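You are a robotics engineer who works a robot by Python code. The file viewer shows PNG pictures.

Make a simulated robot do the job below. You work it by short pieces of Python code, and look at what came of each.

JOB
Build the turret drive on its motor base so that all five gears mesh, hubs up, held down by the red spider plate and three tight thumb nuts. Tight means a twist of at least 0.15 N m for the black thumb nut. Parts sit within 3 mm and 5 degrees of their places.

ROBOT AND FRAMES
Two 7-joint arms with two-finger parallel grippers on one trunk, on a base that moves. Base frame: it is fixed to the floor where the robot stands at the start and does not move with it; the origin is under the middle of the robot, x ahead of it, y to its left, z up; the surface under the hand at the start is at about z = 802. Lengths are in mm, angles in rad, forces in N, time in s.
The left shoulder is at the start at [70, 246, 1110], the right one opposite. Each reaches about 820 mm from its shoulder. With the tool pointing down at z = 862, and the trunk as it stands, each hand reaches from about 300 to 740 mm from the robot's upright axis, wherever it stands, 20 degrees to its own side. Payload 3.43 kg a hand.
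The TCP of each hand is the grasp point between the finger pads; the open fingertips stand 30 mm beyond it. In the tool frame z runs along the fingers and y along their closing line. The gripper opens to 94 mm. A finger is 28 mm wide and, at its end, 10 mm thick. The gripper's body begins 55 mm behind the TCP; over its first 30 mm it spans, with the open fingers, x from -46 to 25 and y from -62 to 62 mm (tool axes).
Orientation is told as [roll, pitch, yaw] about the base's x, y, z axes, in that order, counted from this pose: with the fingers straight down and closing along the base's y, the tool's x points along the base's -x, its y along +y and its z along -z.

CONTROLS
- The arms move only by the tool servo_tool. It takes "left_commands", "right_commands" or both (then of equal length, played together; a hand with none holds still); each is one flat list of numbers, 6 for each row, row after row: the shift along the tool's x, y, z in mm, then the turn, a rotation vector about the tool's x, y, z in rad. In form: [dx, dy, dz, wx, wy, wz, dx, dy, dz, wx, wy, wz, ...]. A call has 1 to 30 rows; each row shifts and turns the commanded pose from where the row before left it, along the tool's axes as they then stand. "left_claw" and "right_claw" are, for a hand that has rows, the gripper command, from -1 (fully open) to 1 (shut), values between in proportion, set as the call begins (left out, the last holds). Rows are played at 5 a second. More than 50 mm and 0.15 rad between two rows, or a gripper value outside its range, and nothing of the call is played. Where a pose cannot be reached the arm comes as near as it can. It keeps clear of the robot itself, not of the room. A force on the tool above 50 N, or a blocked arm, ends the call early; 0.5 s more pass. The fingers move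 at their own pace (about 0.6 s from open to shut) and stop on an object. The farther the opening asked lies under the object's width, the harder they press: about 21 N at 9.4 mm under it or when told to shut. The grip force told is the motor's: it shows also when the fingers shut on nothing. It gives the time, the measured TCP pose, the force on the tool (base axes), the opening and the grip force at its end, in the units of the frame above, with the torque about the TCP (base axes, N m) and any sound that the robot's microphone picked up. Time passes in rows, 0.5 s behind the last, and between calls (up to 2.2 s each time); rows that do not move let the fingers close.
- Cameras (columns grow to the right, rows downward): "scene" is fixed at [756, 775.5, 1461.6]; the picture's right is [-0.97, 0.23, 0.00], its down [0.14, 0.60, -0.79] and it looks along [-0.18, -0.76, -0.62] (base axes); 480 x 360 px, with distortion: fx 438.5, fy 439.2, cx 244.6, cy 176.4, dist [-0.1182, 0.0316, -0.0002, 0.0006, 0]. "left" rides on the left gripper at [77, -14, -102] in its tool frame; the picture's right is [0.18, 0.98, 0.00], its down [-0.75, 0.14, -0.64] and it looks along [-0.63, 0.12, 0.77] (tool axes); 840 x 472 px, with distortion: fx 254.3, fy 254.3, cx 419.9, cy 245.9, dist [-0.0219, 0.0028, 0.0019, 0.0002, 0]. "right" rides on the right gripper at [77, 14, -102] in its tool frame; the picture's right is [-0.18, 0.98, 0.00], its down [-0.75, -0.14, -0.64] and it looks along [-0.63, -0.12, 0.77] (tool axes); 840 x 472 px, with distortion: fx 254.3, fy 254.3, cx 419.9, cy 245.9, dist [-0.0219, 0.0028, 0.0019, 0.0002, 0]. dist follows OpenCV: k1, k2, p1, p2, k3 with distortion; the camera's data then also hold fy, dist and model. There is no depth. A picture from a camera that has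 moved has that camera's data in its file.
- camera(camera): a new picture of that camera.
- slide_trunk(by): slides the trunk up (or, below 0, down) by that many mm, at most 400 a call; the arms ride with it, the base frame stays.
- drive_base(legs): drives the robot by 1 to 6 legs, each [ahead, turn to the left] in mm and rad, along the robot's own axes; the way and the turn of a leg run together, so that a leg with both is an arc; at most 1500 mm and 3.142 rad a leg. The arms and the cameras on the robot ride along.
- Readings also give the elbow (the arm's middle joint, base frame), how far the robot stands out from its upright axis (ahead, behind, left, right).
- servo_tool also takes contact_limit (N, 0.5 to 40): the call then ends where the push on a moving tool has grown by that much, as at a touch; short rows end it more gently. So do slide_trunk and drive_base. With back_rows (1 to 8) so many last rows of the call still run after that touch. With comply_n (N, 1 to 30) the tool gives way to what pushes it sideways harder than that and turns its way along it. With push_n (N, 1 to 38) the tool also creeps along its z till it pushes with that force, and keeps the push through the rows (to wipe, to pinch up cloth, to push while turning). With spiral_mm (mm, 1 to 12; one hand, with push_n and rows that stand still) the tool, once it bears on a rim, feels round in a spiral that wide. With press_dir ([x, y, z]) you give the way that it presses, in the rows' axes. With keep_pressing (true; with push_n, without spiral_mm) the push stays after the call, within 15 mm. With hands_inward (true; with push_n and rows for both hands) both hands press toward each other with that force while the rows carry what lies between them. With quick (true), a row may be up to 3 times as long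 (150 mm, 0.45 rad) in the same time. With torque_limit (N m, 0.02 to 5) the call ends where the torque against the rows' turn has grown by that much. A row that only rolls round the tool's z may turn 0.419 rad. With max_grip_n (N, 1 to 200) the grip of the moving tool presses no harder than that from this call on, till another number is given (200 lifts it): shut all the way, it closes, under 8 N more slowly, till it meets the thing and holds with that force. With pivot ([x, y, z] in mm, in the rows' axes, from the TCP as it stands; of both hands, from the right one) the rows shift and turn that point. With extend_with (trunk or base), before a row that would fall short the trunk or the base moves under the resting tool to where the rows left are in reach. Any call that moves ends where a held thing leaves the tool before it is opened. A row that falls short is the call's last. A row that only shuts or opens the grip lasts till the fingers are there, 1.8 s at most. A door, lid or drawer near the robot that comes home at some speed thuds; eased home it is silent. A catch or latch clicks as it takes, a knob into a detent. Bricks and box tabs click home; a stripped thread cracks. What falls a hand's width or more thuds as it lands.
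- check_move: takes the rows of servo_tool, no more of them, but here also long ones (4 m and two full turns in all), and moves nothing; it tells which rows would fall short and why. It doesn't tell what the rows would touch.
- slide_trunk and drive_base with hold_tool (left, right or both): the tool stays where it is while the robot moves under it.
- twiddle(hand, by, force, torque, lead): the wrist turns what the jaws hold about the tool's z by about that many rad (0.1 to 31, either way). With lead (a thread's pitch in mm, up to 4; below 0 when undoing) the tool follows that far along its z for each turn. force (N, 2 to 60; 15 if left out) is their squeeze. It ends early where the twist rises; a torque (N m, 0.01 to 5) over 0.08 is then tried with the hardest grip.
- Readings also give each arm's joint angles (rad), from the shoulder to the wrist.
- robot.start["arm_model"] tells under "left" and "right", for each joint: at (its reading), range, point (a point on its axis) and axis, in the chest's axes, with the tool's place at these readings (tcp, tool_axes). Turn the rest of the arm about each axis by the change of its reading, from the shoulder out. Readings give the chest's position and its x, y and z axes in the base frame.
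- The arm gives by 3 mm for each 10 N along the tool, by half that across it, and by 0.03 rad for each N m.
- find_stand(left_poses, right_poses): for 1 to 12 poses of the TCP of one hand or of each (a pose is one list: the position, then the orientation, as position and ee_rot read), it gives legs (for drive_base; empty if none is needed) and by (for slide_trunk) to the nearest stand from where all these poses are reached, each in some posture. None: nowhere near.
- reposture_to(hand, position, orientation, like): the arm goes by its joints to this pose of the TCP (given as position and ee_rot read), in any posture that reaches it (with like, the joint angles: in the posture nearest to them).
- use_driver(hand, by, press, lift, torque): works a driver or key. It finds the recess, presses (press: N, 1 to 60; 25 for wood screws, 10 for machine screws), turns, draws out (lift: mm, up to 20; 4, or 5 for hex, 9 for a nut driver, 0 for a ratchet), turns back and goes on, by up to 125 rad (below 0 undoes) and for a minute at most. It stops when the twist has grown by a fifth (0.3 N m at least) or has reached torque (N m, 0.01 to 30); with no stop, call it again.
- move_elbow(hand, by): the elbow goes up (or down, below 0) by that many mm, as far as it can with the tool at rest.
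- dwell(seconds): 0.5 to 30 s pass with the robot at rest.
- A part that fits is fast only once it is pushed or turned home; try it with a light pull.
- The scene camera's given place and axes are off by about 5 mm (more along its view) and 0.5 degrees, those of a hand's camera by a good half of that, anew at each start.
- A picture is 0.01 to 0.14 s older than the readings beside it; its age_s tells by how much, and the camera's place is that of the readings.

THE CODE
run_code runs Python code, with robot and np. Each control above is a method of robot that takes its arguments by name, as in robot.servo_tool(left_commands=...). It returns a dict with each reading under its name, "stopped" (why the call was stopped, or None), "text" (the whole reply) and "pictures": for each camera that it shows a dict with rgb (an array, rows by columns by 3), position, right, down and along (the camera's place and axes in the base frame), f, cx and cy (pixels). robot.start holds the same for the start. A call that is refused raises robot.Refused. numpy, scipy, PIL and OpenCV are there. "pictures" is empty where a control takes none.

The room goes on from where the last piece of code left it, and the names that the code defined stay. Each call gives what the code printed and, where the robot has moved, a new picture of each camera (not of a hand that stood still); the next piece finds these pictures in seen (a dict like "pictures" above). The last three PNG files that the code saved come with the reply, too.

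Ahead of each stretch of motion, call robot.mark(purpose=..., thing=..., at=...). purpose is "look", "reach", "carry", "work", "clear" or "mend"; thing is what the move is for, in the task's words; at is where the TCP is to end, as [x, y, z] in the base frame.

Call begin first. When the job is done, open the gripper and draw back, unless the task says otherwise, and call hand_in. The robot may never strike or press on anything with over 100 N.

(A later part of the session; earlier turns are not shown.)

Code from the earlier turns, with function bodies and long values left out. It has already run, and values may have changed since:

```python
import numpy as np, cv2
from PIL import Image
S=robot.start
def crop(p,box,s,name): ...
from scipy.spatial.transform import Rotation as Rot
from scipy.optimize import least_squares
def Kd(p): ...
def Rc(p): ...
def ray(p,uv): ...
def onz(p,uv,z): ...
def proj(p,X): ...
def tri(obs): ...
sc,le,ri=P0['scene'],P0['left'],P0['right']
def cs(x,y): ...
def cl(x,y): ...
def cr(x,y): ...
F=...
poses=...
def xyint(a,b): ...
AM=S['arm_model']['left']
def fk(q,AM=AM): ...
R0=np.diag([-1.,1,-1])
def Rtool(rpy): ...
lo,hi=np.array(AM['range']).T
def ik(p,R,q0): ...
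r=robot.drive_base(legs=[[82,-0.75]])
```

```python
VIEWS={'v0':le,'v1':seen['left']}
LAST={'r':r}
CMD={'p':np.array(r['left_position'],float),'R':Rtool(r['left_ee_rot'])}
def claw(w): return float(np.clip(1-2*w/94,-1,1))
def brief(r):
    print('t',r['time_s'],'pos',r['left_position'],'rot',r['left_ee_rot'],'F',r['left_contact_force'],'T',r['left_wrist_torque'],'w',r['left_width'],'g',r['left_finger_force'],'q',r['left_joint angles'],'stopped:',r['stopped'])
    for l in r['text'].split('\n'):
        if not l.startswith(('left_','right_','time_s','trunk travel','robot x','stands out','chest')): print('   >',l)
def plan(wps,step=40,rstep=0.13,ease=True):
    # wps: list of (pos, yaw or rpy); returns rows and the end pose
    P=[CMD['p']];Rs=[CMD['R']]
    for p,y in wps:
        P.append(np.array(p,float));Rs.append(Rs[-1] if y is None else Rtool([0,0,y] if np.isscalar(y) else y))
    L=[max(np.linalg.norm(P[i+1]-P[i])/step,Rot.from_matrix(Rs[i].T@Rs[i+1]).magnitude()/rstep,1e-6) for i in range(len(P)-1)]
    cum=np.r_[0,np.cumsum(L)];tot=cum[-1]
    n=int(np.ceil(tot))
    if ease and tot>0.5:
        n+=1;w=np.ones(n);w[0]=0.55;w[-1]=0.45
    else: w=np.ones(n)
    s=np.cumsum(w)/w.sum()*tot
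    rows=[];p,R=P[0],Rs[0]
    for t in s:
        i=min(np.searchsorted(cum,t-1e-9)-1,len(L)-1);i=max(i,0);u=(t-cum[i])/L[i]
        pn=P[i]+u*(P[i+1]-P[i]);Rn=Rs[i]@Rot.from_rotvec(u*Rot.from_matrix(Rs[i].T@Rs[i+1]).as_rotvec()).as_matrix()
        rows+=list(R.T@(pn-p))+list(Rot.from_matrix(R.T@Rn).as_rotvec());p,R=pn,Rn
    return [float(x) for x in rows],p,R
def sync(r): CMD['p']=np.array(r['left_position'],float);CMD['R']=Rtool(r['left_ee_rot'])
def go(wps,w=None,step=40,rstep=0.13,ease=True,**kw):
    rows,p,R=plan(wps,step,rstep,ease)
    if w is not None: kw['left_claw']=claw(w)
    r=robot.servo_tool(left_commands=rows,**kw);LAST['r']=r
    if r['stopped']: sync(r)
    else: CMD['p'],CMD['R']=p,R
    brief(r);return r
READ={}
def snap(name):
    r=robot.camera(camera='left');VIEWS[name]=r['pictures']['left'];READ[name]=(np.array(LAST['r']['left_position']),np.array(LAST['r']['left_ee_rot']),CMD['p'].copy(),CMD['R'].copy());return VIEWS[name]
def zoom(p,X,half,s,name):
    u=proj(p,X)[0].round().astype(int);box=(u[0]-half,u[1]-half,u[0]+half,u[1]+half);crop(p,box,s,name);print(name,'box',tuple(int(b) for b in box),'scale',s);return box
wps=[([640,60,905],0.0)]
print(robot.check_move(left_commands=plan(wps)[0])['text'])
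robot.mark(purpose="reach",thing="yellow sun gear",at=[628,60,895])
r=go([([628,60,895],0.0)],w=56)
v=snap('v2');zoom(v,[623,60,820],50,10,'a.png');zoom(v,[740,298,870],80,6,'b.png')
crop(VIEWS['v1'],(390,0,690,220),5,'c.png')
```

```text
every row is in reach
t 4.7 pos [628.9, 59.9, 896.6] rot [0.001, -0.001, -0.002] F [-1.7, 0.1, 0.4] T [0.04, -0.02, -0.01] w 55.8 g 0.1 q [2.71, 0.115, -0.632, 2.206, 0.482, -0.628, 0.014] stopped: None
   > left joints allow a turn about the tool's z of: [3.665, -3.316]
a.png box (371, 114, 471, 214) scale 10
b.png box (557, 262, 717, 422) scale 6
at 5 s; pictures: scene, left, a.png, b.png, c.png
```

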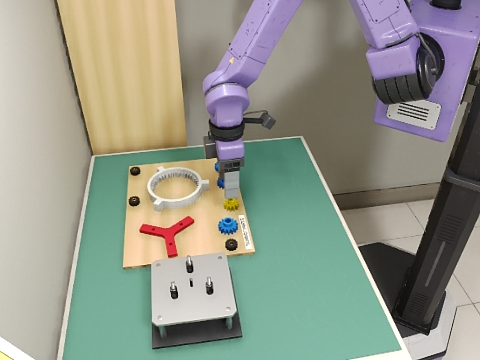

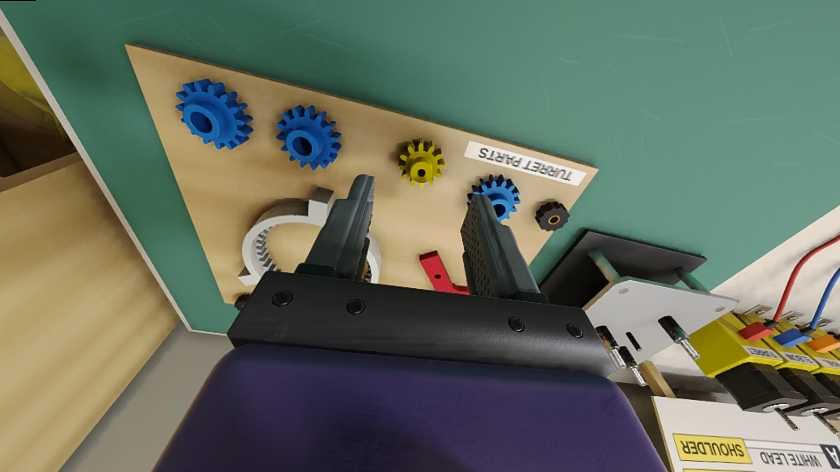

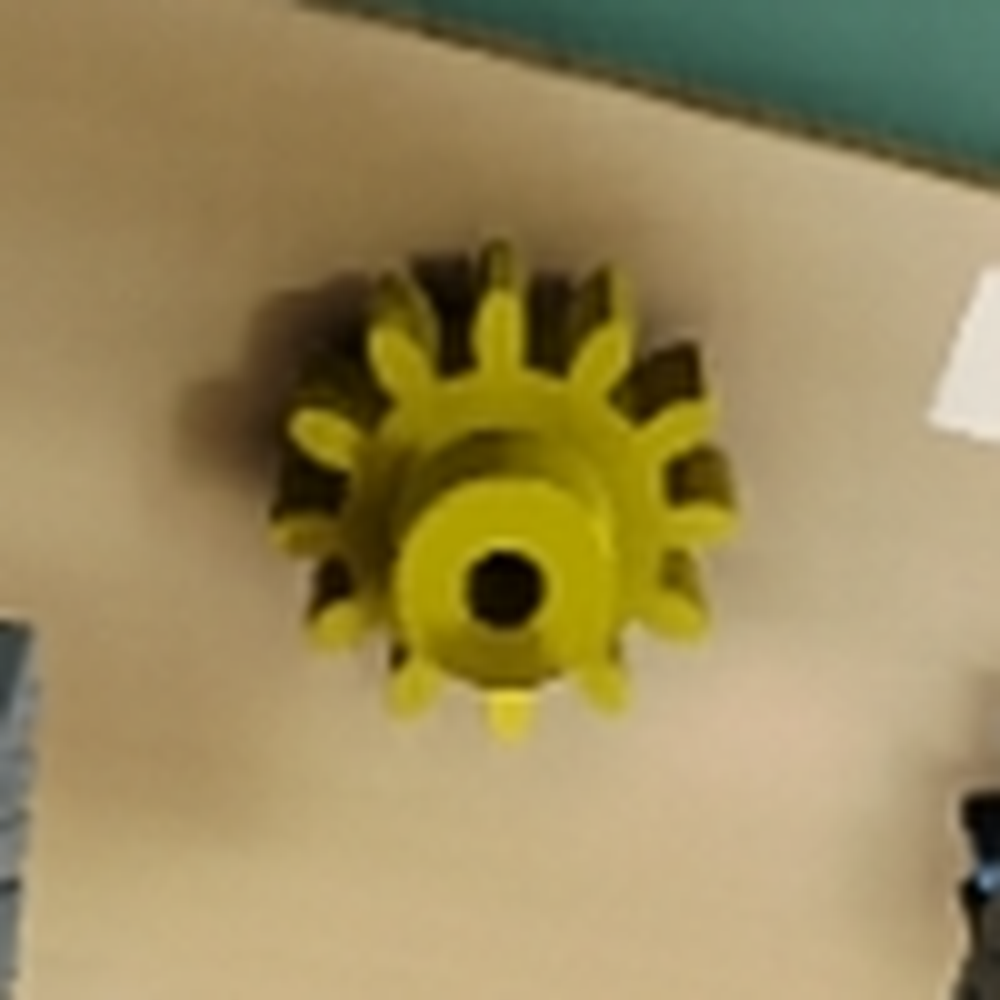

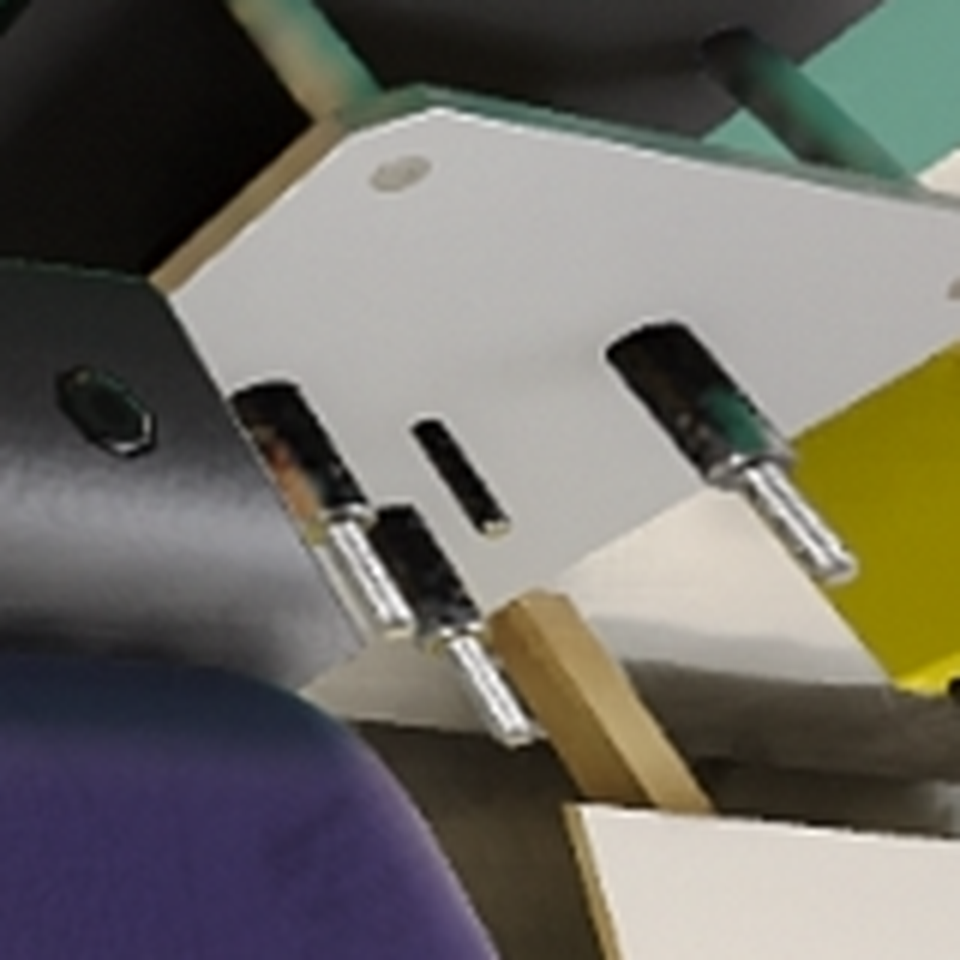

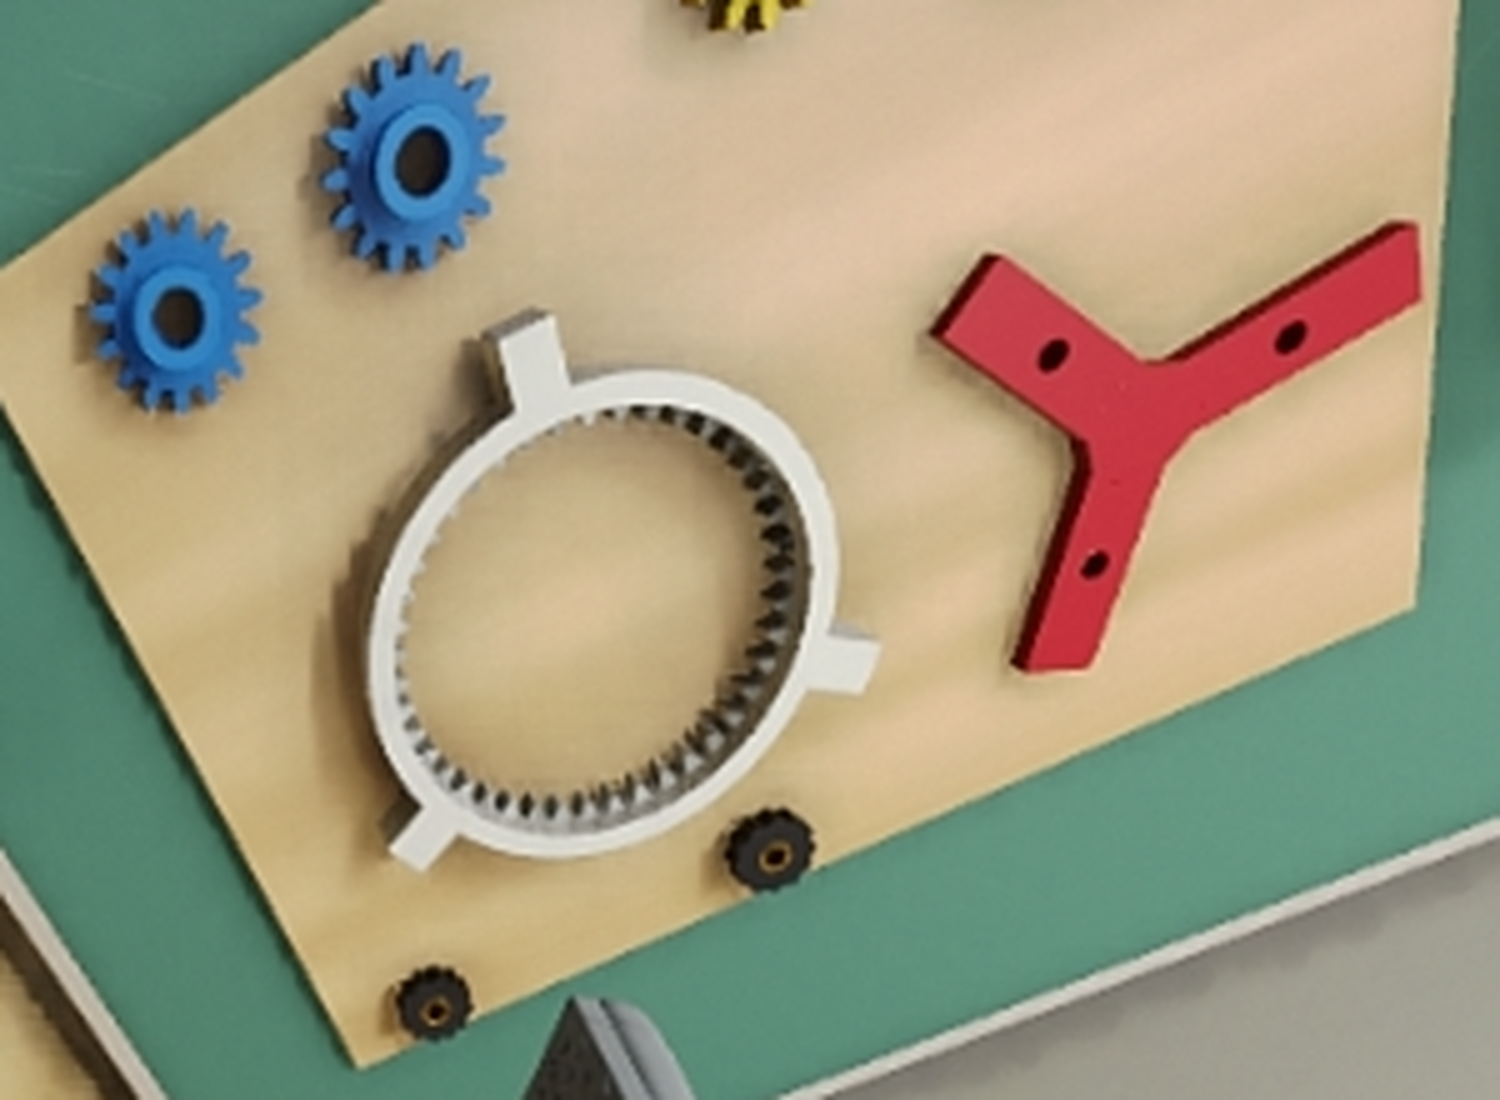

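```python
from scipy.ndimage import map_coordinates, gaussian_filter
def samp(p,uv):
    im=p['rgb'].astype(float);return np.stack([map_coordinates(im[...,c],[uv[...,1],uv[...,0]],order=3,mode='nearest') for c in range(3)],-1)
def edges(p,uv,n,rng=2.0):
    t=np.arange(-rng-.5,rng+.51,0.1)
    v=samp(p,uv[:,None,:]+t[None,:,None]*n[:,None,:])
    g=np.linalg.norm(v[:,10:]-v[:,:-10],axis=-1);tt=t[5:-5]
    k=g.argmax(1);ok=(k>0)&(k<len(tt)-1)
    return uv+tt[k][:,None]*n,g.max(1)*ok
def circ(c,r,a): return np.c_[c[0]+r*np.cos(a),c[1]+r*np.sin(a),np.full(len(a),c[2])]
def fitcirc(p,c,r,rng=2.0,arc=(0,2*np.pi),fixr=False,it=3):
    c=np.array(c,float);a=np.linspace(*arc,48,endpoint=False)
    for k in range(it):
        uv=proj(p,circ(c,r,a));tg=proj(p,circ(c,r,a+.01))-uv;n=np.c_[tg[:,1],-tg[:,0]];n/=np.linalg.norm(n,axis=1)[:,None]
        e,g=edges(p,uv,n,rng if k==0 else min(rng,1.2));w=np.clip(g/max(np.percentile(g,70),1e-6),0,1)
        f=lambda x:w*((proj(p,circ([x[0],x[1],c[2]],r if fixr else x[2],a))-e)*n).sum(1)
        s=least_squares(f,[c[0],c[1],r],loss='soft_l1',f_scale=.2);c[:2]=s.x[:2];r=r if fixr else s.x[2]
    return c,r,float(np.sqrt(np.mean(s.fun**2)))
def rect(p,c,z,half,ppm=8):
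    # top view on plane z: up = -x (toward the robot), right = +y (like the hand picture)
    n=int(2*half*ppm);g=(np.arange(n)+.5)/ppm-half
    X,Y=np.meshgrid(c[0]+g,c[1]+g,indexing='ij')
    Xc=(np.c_[X.ravel(),Y.ravel(),np.full(n*n,z)]-p['position'])@Rc(p);x,y=Xc[:,0]/Xc[:,2],Xc[:,1]/Xc[:,2];r2=x*x+y*y;k1,k2,p1,p2,k3=p['dist'];d=1+k1*r2+k2*r2*r2
    u=p['f']*(x*d+2*p1*x*y+p2*(r2+2*x*x))+p['cx'];v=p['fy']*(y*d+p1*(r2+2*y*y)+2*p2*x*y)+p['cy']
    return cv2.remap(p['rgb'],u.reshape(n,n).astype('f4'),v.reshape(n,n).astype('f4'),cv2.INTER_CUBIC)
v0,v1,v2=VIEWS['v0'],VIEWS['v1'],VIEWS['v2']
c1=lambda x,y:(390+(x+.5)/5-.5,(y+.5)/5-.5)
OBS={}
def addc(name,vn,uv,z,r):
    p=VIEWS[vn];c,rr,e=fitcirc(p,onz(p,uv,z),r,1.5);OBS.setdefault(name,{})[vn]=proj(p,c)[0];print(name,vn,c,round(rr,2),round(e,2))
VIEWS['sc']=sc;VIEWS['ri']=ri
for k,o in F.items():
    for p,uv in o: OBS.setdefault(k,{})['sc' if p is sc else 'ri' if p is ri else 'v0']=np.array(uv)
for n_,uv,z,rr in [('b1',c1(179,316),827,6.2),('b2',c1(423,162),827,6.2),('nut2',c1(436,1012),816,3),('nut3',c1(775,856),816,3),('sp1',c1(1053,355),812,3.5),('sp2',c1(1291,337),812,3.5),('sp3',c1(1095,565),812,3.5)]: addc(n_,'v1',uv,z,rr)
for n_,uv,z,rr in [('b1',(202,122),827,6.2),('b2',(302,146),827,6.2),('sun',(421,172.5),827,3),('nut1',(553,219),816,3)]: addc(n_,'v2',uv,z,rr)
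for n_,z,rr in [('b1',827,6.2),('b2',827,6.2),('b3',827,6.2),('sun',827,3)]: addc(n_,'v0',OBS[n_]['v0'],z,rr)
crop(v2,(330,160,530,260),8,'a.png');crop(v0,(300,155,540,255),6,'b.png');crop(v2,(520,150,760,320),6,'c.png')
```

```text
b1 v1 [615.41 -82.51 827.  ] 6.18 0.12
b2 v1 [620.18 -21.07 827.  ] 6.26 0.1
nut2 v1 [ 828.38 -112.07  816.  ] 2.68 0.09
nut3 v1 [834.81   1.2  816.  ] 2.76 0.08
sp1 v1 [740.8   99.57 812.  ] 3.48 0.09
sp2 v1 [768.48 151.41 812.  ] 3.48 0.1
sp3 v1 [799.35 101.32 812.  ] 3.36 0.14
b1 v2 [617.78 -82.16 827.  ] 6.31 0.13
b2 v2 [622.37 -20.33 827.  ] 6.3 0.11
sun v2 [626.43  60.92 827.  ] 2.86 0.09
nut1 v2 [651.92 182.21 816.  ] 3.3 0.1
b1 v0 [616.07 -84.61 827.  ] 6.18 0.1
b2 v0 [620.59 -23.03 827.  ] 6.14 0.08
b3 v0 [644.47 122.5  827.  ] 6.08 0.09
sun v0 [624.67  58.15 827.  ] 2.7 0.11
at 5 s; pictures: a.png, b.png, c.png
```

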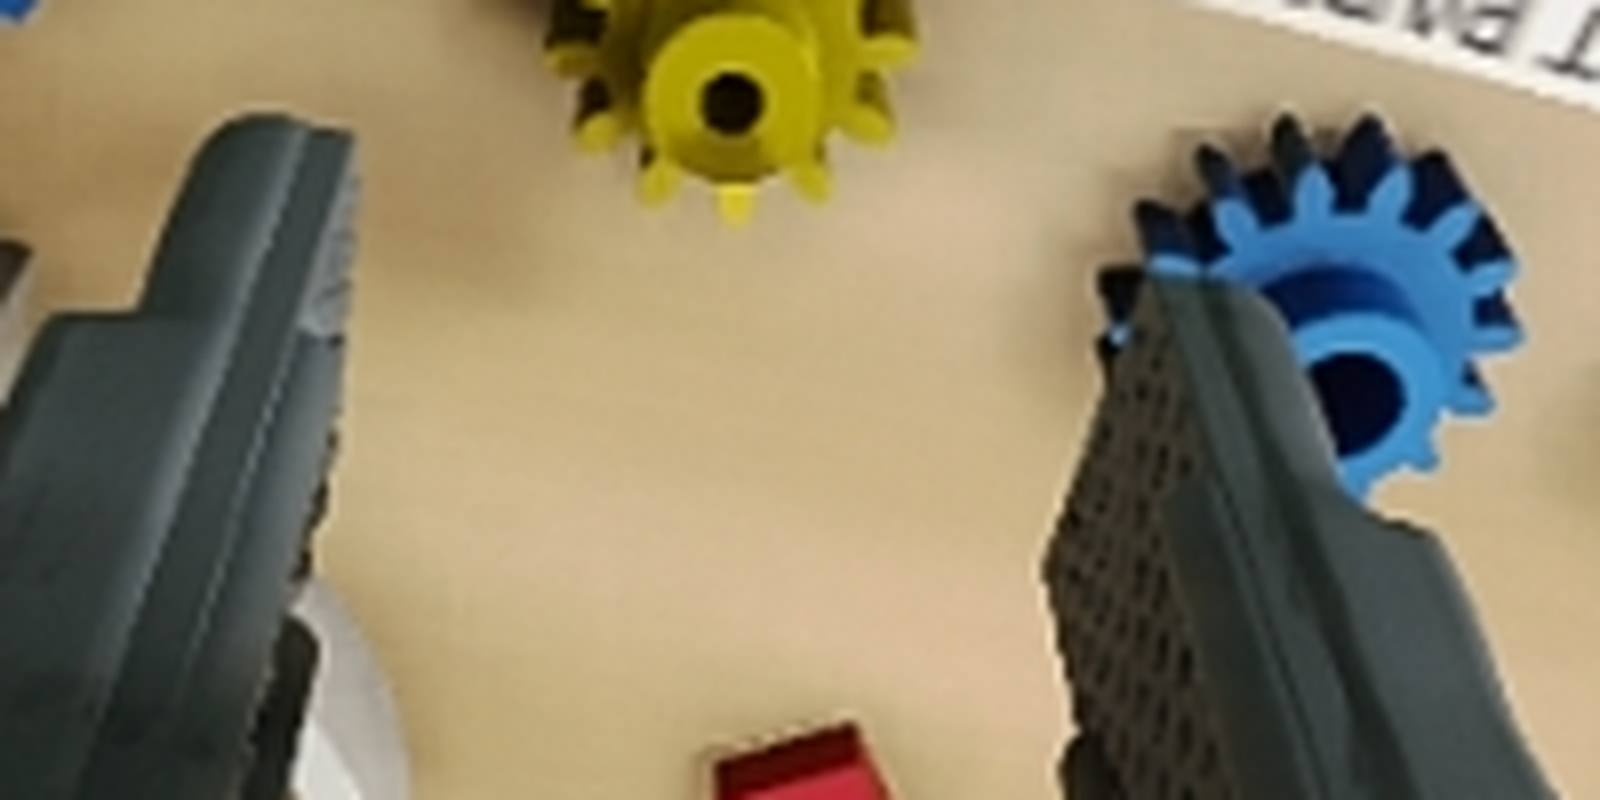

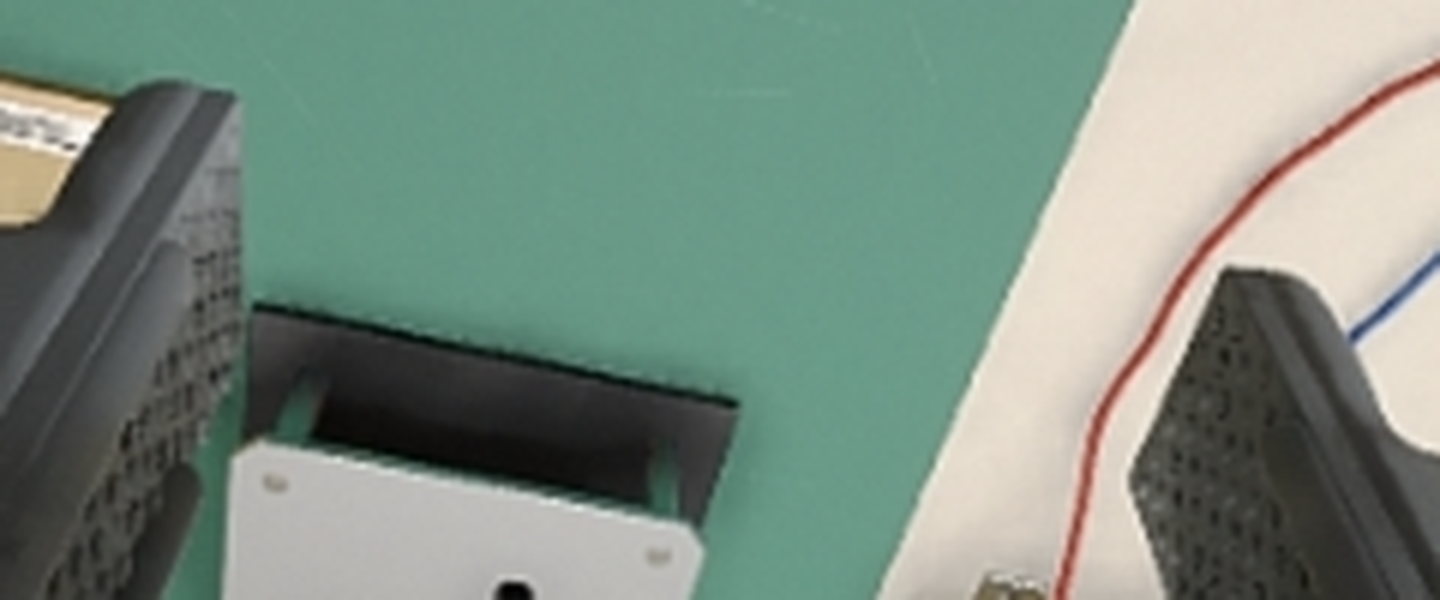

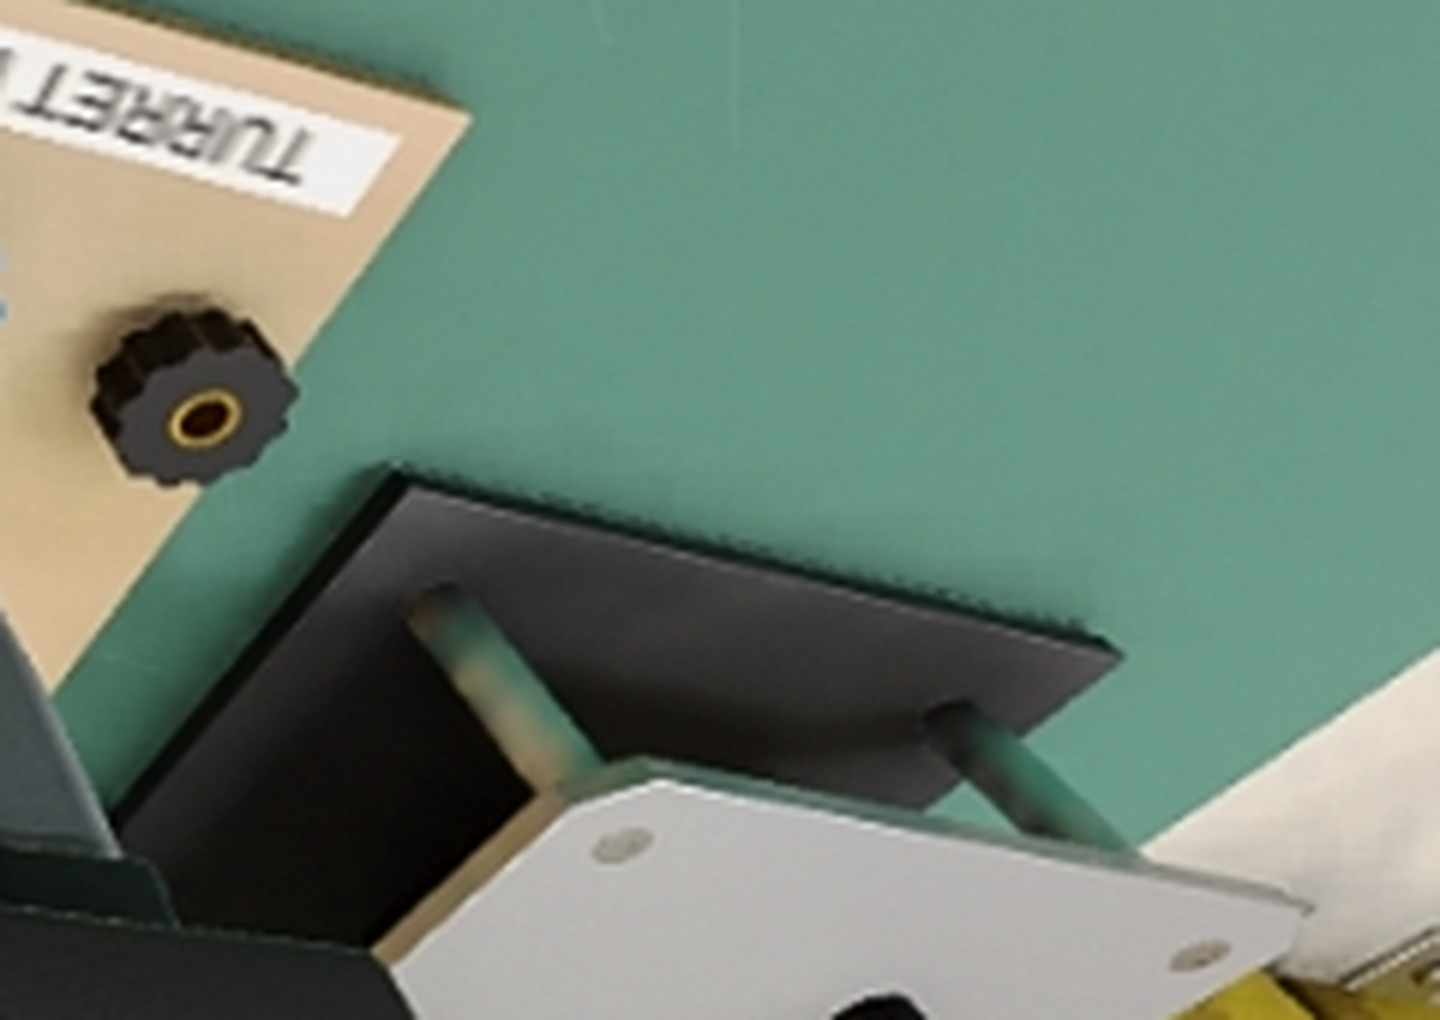

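```python
def cz(box,s): return lambda x,y:np.array([box[0]+(x+.5)/s-.5,box[1]+(y+.5)/s-.5])
a=cz((520,150),6)
OBS['board2']['v2']=a(472,117);OBS['scr1']['v2']=a(622,845);OBS['scr2']['v2']=a(1200,956);OBS['nut1']['v2']=a(204.5,418.5)
a=cz((557,262),6)
OBS['shaft_top']['v2']=a(494,526);OBS['pinB_top']['v2']=a(835,572);OBS['pinA_top']['v2']=a(397,630);OBS['pinC_top']['v2']=a(519,737)
OBS['board3']['v1']=np.array(c1(358,1070));OBS['board4']['v1']=np.array(c1(1415,606))
OBS['sp3']['sc']=np.array(cs(261,537))
for k in ('pinA_top','pinB_top','pinC_top','shaft_top'): OBS[k].pop('ri',None)
OBS['nut3'].pop('v0')
READ['v0']=(np.array(S['left_position']),np.array(S['left_ee_rot']));READ['v1']=(np.array([655.5,-116.1,1093.4]),np.array([0,0,-0.755]))
for vn in ('v0','v1','v2'):
    p=VIEWS[vn];R=Rtool(READ[vn][1]);print(vn,R.T@(p['position']-READ[vn][0]),np.round(R.T@Rc(p)*1000).ravel())
a=cz((330,160),8);b=cz((300,155),6)
FING=[(1,-55.8/2,a(354,131)),(1,55.8/2,a(1150,277)),(-1,55.8/2,a(1042,570)),(1,-93.9/2,b(237,93)),(1,93.9/2,b(1224,266)),(-1,93.9/2,b(1130,485))]
MP=np.mean([Rtool(READ[v][1]).T@(VIEWS[v]['position']-READ[v][0]) for v in ('v0','v1','v2')],0)
MR=Rot.from_matrix([Rtool(READ[v][1]).T@Rc(VIEWS[v]) for v in ('v0','v1','v2')]).mean().as_matrix()
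def mk(p,pos,R): q=dict(p);q['position']=pos;q['right'],q['down'],q['along']=R.T;return q
def adj(p,x): R=Rc(p);return mk(p,p['position']+R@x[:3],R@Rot.from_rotvec(x[3:6]/1000).as_matrix())
TOOLCAM=mk(v2,MP,MR)
for s_,y,uv in FING: print(s_,y,onz(TOOLCAM,uv,30))
def BA(sig={'v0':1.0}):
    names=list(OBS);vs=sorted({v for o in OBS.values() for v in o})
    X0=np.array([tri([(VIEWS[v],uv) for v,uv in OBS[n].items()])[0] for n in names])
    def cams(x):
        return {v:adj(VIEWS[v] if v in('sc','ri') else adj(VIEWS[v],x[:6]),x[8+6*i:14+6*i]) for i,v in enumerate(vs)}
    def f(x):
        C=cams(x);X=x[8+6*len(vs):].reshape(-1,3);res=[x[:3]/2.5,x[3:6]/5,[(x[6]-13)/2,x[7]/1]]
        for i,v in enumerate(vs):
            s=(5,9) if v=='sc' else (3,5) if v=='ri' else (sig.get(v,0.4),1.0)
            res+=[x[8+6*i:11+6*i]/s[0],x[11+6*i:14+6*i]/s[1]]
            idx=[k for k,n in enumerate(names) if v in OBS[n]]
            w=np.array([0.5 if (v in('sc','ri') or names[k].startswith(('board','pin','shaft'))) else 0.2 for k in idx])
            res.append(((proj(C[v],X[idx])-np.array([OBS[names[k]][v] for k in idx]))/w[:,None]).ravel())
        tc=adj(TOOLCAM,x[:6])
        res.append(((proj(tc,[[s*x[6],y+np.sign(y)*x[7],30] for s,y,uv in FING])-np.array([uv for s,y,uv in FING]))/0.7).ravel())
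        for g in (['b1','b2','b3'],['nut1','nut2','nut3'],['sp1','sp2','sp3'],['scr1','scr2','scr3'],['board1','board2','board3','board4'],['pinA_top','pinB_top','pinC_top']):
            z=np.array([X[names.index(n),2] for n in g]);res.append((z-z.mean())/0.1)
        return np.concatenate(res)
    s=least_squares(f,np.r_[np.zeros(6),13,0,np.zeros(6*len(vs)),X0.ravel()],loss='soft_l1',f_scale=1.5)
    x=s.x;cov=np.linalg.inv(s.jac.T@s.jac)
    print('mount',x[:8],'sd',np.sqrt(np.diag(cov))[:8],'rms',np.sqrt(np.mean(s.fun**2)))
    for i,v in enumerate(vs): print(v,x[8+6*i:14+6*i])
    return x[:6],cams(x),dict(zip(names,x[8+6*len(vs):].reshape(-1,3)))
MOUNT,CAMS,PT=BA()
for k,v in PT.items(): print(k,v)
```

```text
v0 [  76.53  -14.25 -101.51] [ 182. -754. -631.  983.  140.  115.    2. -642.  767.]
v1 [  75.68  -13.4  -101.7 ] [ 181. -753. -632.  983.  140.  116.    1. -643.  766.]
v2 [  76.07  -13.55 -101.39] [ 184. -755. -630.  983.  141.  118.    0. -641.  768.]
1 -27.9 [ 12.59 -27.85  30.  ]
1 27.9 [11.84 29.42 30.  ]
-1 27.9 [-14.97  29.12  30.  ]
1 -46.95 [ 12.61 -46.65  30.  ]
1 46.95 [12.18 47.83 30.  ]
-1 46.95 [-15.18  48.21  30.  ]
mount [-0.79 -1.79 -2.76 -5.95  2.45  0.13 13.89  0.93] sd [0.31 0.45 1.43 2.26 1.77 1.66 0.26 0.39] rms 0.46468349250569835
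ri [ 3.68  0.17  0.8  -0.65  0.5  -5.04]
sc [-3.6  -1.77  4.1   1.05  0.79  0.27]
v0 [ 0.7   0.34 -0.22 -0.35  0.27  0.16]
v1 [ 0.16  0.06  0.09 -0.18  0.53 -0.11]
v2 [-0.16 -0.2  -0.14  0.35 -0.66  0.19]
b1 [614.85 -81.76 829.92]
b2 [619.4  -20.69 829.92]
sun [623.63  59.77 829.59]
b3 [643.38 123.9  829.91]
nut1 [648.09 179.32 820.26]
nut2 [ 826.71 -110.96  820.26]
nut3 [833.03   1.89 820.26]
pinA_top [738.29 264.31 897.54]
pinB_top [712.54 316.63 897.52]
pinC_top [770.93 313.53 897.54]
shaft_top [740.41 297.73 877.78]
scr1 [682.06 246.17 860.1 ]
scr2 [689.18 356.17 860.09]
scr3 [792.27 239.44 860.11]
board1 [ 584.42 -129.16  806.77]
board2 [604.34 199.9  806.77]
board3 [ 843.01 -146.04  806.76]
board4 [863.25 183.89 806.77]
sp1 [739.11  99.42 815.92]
sp2 [766.56 151.04 815.92]
sp3 [797.5  101.45 815.92]
at 5 s; pictures: none, as the robot has not moved
```

```python
def gear_outline(N,m=2.5,bl=0.6):
    rp=N*m/2;rb=rp*np.cos(np.radians(20));inv=lambda a:np.tan(a)-a
    rs=np.linspace(rp-0.9*m,rp+m*0.95,6)
    h=np.array([(np.pi*m/2-bl)/2/rp+inv(np.radians(20))-inv(np.arccos(min(1,rb/r_))) for r_ in rs])
    pts=[];tan=[]
    for k in range(N):
        a0=2*np.pi*k/N
        rr=np.r_[rs,rp+m,rs[::-1]];aa=np.r_[a0-h,a0,a0+h[::-1]]
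        q=np.c_[rr*np.cos(aa),rr*np.sin(aa)];pts.append(q);tan.append(np.gradient(q,axis=0))
    t=np.vstack(tan);return np.vstack(pts),t/np.linalg.norm(t,axis=1)[:,None]
def place(q,x,z):
    c,s=np.cos(x[2]),np.sin(x[2]);return np.c_[x[0]+c*q[:,0]-s*q[:,1],x[1]+s*q[:,0]+c*q[:,1],np.broadcast_to(z,len(q))]
def fitshape(p,shape,x,z,rng=1.5,mask=None,it=4,scale=False):
    q,t=shape;x=np.r_[np.array(x,float)[:3],1.]
    for k in range(it):
        X=place(q*x[3],x,z);uv=proj(p,X);tg=proj(p,place(q*x[3]+.05*t,x,z))-uv;n=np.c_[tg[:,1],-tg[:,0]];n/=np.linalg.norm(n,axis=1)[:,None]
        e,g=edges(p,uv,n,rng if k<2 else 1.0)
        if mask is not None: g=g*mask(X,uv)
        w=np.clip(g/max(np.percentile(g[g>0],60),1e-6),0,1)
        f=lambda y:np.r_[w*((proj(p,place(q*y[3],y,z))-e)*n).sum(1),0 if scale else 1e4*(y[3]-1)]
        s=least_squares(f,x,loss='cauchy',f_scale=.3,x_scale=[1,1,.05,.05]);x=s.x
    return x,float(np.median(np.abs(s.fun[:-1][w>.5]))),float(g.mean())
def phase(p,c,z,N,r,ch,arc=None):
    a=np.linspace(0,2*np.pi,720,endpoint=False) if arc is None else np.concatenate([np.arange(a0,a1,0.005) for a0,a1 in arc])
    v=samp(p,proj(p,circ([c[0],c[1],z],r,a)))@np.array(ch,float)
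    h=((v-v.mean())*np.exp(1j*N*a)).mean();return np.angle(h)/N,abs(h)
def overlay(p,Xs,center,half,s,name):
    u=proj(p,center)[0].round().astype(int);box=(u[0]-half,u[1]-half,u[0]+half,u[1]+half)
    im=np.array(Image.fromarray(p['rgb']).crop(box).resize((2*half*s,2*half*s),Image.BICUBIC))
    cols=[(255,0,0),(0,255,0),(255,0,255),(0,255,255),(255,128,0),(255,255,255)]
    for i,X in enumerate(Xs):
        for q in (proj(p,X)-box[:2]+.5)*s-.5: cv2.circle(im,(int(round(q[0])),int(round(q[1]))),1,cols[i%6],-1)
    Image.fromarray(im).save(name);print(name,tuple(int(b) for b in box),s)
G12,G15=gear_outline(12),gear_outline(15);AA=np.linspace(0,2*np.pi,40)
C2=CAMS['v2']
for n,N,G,ch in [('sun',12,G12,(.5,.5,-1)),('b1',15,G15,(-1,0,1)),('b2',15,G15,(-1,0,1))]:
    for z in (816,818,820):
        ph,_=phase(C2,PT[n],z,N,N*1.25,ch);print(n,z,fitshape(C2,G,[*PT[n][:2],ph],z,scale=True),PT[n])
    print('hub',fitcirc(C2,PT[n],8 if N==12 else 10,1.5))
x,_,_=fitshape(C2,G12,[*PT['sun'][:2],phase(C2,PT['sun'],819,12,15,(.5,.5,-1))[0]],819)
overlay(C2,[place(G12[0],x,819),circ(PT['sun'],8,AA),place(G12[0],x,807)],PT['sun'],36,14,'a.png')
x,_,_=fitshape(C2,G15,[*PT['b1'][:2],phase(C2,PT['b1'],819,15,18.75,(-1,0,1))[0]],819)
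overlay(C2,[place(G15[0],x,819),circ(PT['b1'],10,AA),place(G15[0],x,807)],PT['b1']-[0,0,10],46,11,'b.png')
```

```text
sun 816 (array([624.99,  60.1 ,   0.21,   1.01]), 0.09931565700727663, 67.27519012066429) [623.63  59.77 829.59]
sun 818 (array([624.16,  59.94,   0.21,   1.  ]), 0.09294480100486299, 67.73035120794128) [623.63  59.77 829.59]
sun 820 (array([623.34,  59.77,   0.21,   0.99]), 0.09349175036349369, 67.74197065185572) [623.63  59.77 829.59]
hub (array([623.38,  59.92, 829.59]), np.float64(7.901802477162578), 0.18174996013138753)
b1 816 (array([615.57, -82.79,  -0.17,   1.02]), 0.22209639657564634, 29.54387421820558) [614.85 -81.76 829.92]
b1 818 (array([615.55, -83.22,  -0.07,   1.  ]), 0.10564698758773981, 61.14045819578825) [614.85 -81.76 829.92]
b1 820 (array([614.82, -81.81,  -0.07,   0.99]), 0.10375751889635955, 61.14264195456283) [614.85 -81.76 829.92]
hub (array([614.92, -81.58, 829.92]), np.float64(10.421730586140775), 0.25181364159026687)
b2 816 (array([619.62, -21.01,   0.13,   1.  ]), 0.2431418882668358, 19.02922088590184) [619.4  -20.69 829.92]
b2 818 (array([620.11, -21.49,   0.13,   1.  ]), 0.10062371308039435, 54.88170487214922) [619.4  -20.69 829.92]
b2 820 (array([619.33, -20.76,   0.13,   0.99]), 0.10238270363574507, 54.88048776837035) [619.4  -20.69 829.92]
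hub (array([619.39, -20.57, 829.92]), np.float64(10.433859895791734), 0.15207331030951687)
a.png (385, 136, 457, 208) 14
b.png (165, 72, 257, 164) 11
at 5 s; pictures: a.png, b.png
```

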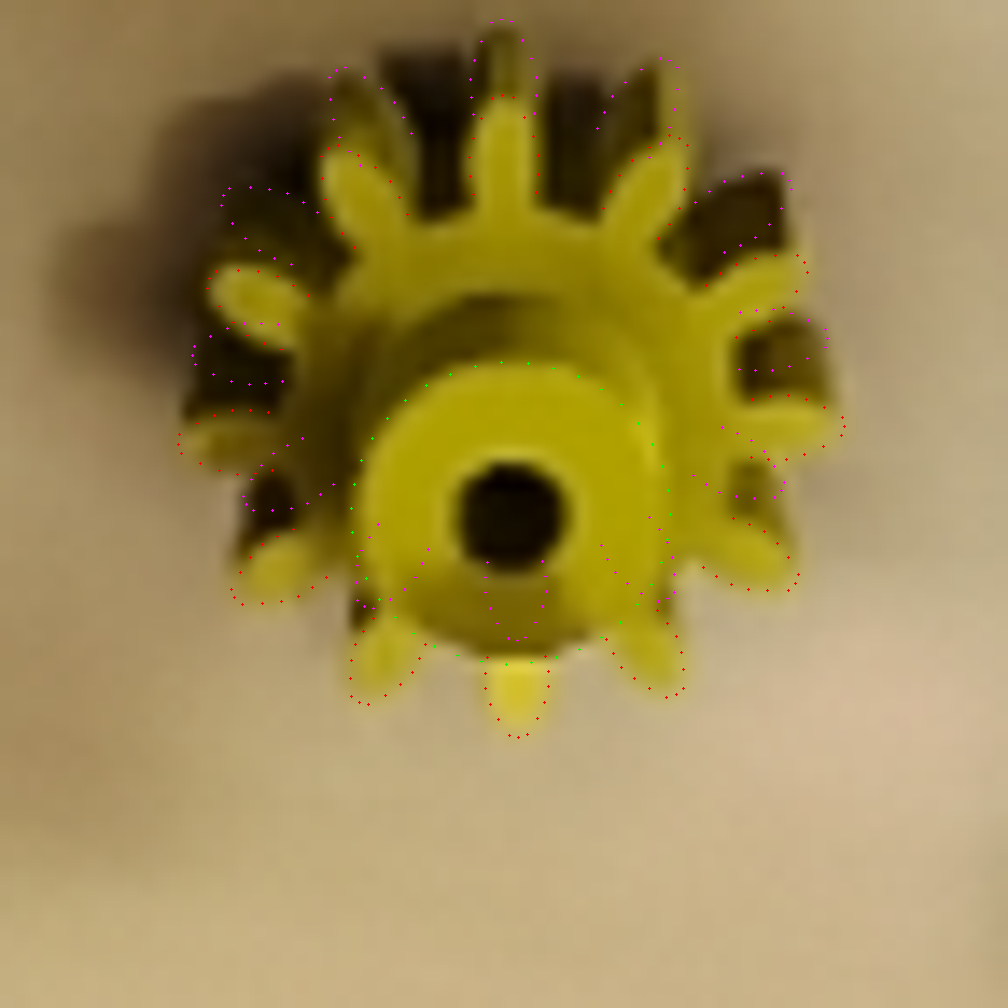

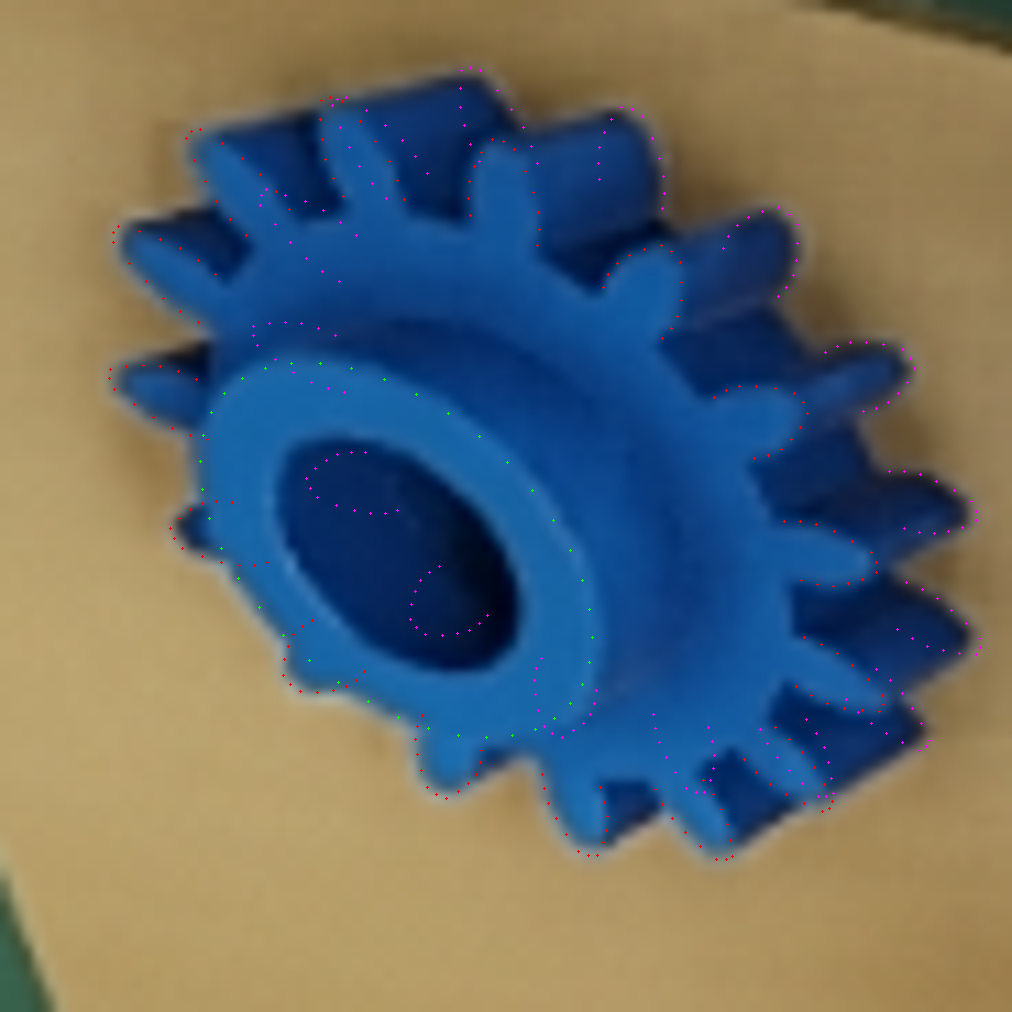

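```python
def cam(vn): return adj(VIEWS[vn],MOUNT)
def toolpose(p):  # tool pose from the picture's own camera data
    R=Rc(p)@MR.T;return p['position']-R@MP,R
CMD['p']=np.array([628.7,60.0,896.5])
r=go([([623.6,59.8,875],0.0),([623.6,59.8,851.2],0.0)],w=28,step=20)
v=snap('v3');C=cam('v3');print(toolpose(v)[0])
print(fitcirc(C,PT['sun'],2.85,2.5))
zoom(C,PT['sun'],60,8,'a.png')
```

```text
t 5.9 pos [624.0, 59.9, 851.4] rot [0.003, -0.001, -0.002] F [0.2, -0.4, 2.1] T [-0.02, 0.0, 0.02] w 28.2 g 0.1 q [2.608, 0.204, -0.585, 2.203, 0.463, -0.471, -0.047] stopped: None
   > left joints allow a turn about the tool's z of: [4.014, -3.491]
[621.6   59.51 852.01]
(array([623.01,  59.68, 829.59]), np.float64(2.8756697125396125), 0.17009692983664612)
a.png box (360, 156, 480, 276) scale 8
at 6 s; pictures: scene, left, a.png
```

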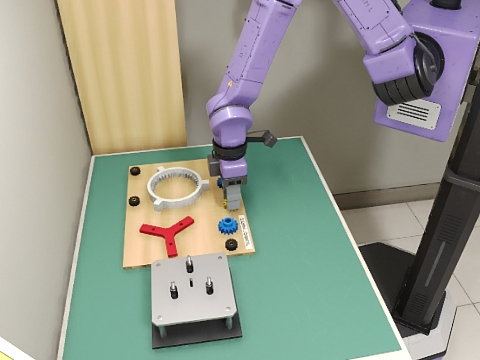

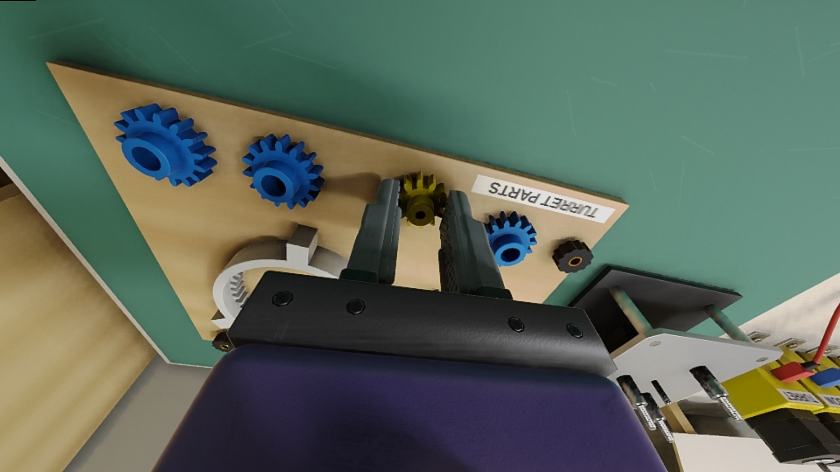

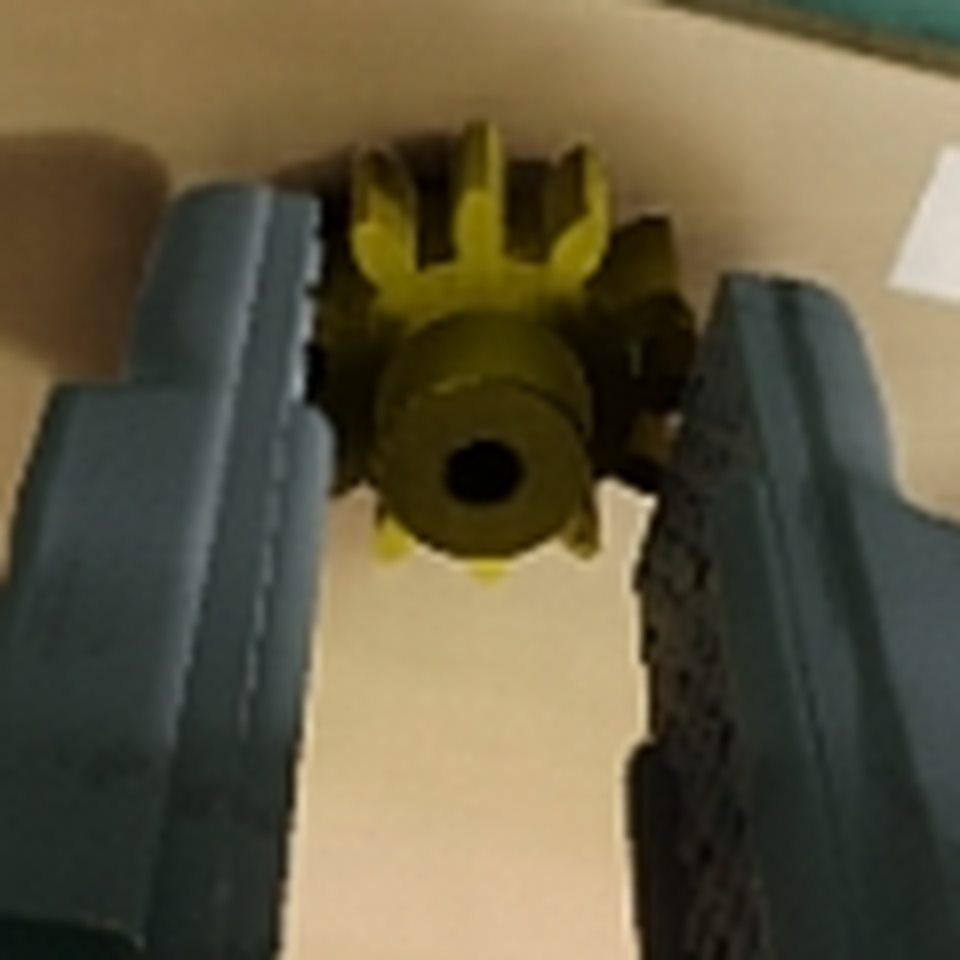

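```python
def addauto(vn,items,C=None,rng=2.5):
    C=C or cam(vn)
    for n,rr in items:
        c,r2,e=fitcirc(C,PT[n],rr,rng);OBS[n][vn]=proj(C,c)[0];print(n,c-PT[n],round(r2,2),round(e,2))
addauto('v3',[('b1',6.2),('b2',6.2),('b3',6.2),('sun',2.85)])
print(toolpose(seen['left'])[0], toolpose(robot.camera(camera='left')['pictures']['left'])[0])
crop(VIEWS['v3'],(540,190,800,440),6,'a.png')
crop(VIEWS['v3'],(30,45,70,85),12,'b.png');crop(VIEWS['v2'],(105,25,145,65),12,'c.png')
```

```text
b1 [-0.75 -1.19  0.  ] 6.26 0.1
b2 [-0.61 -0.87  0.  ] 6.39 0.16
b3 [-0.54  0.2   0.  ] 6.27 0.1
sun [-0.63 -0.09  0.  ] 2.88 0.17
[621.6   59.51 852.01] [621.6   59.51 852.01]
at 6 s; pictures: a.png, b.png, c.png
```

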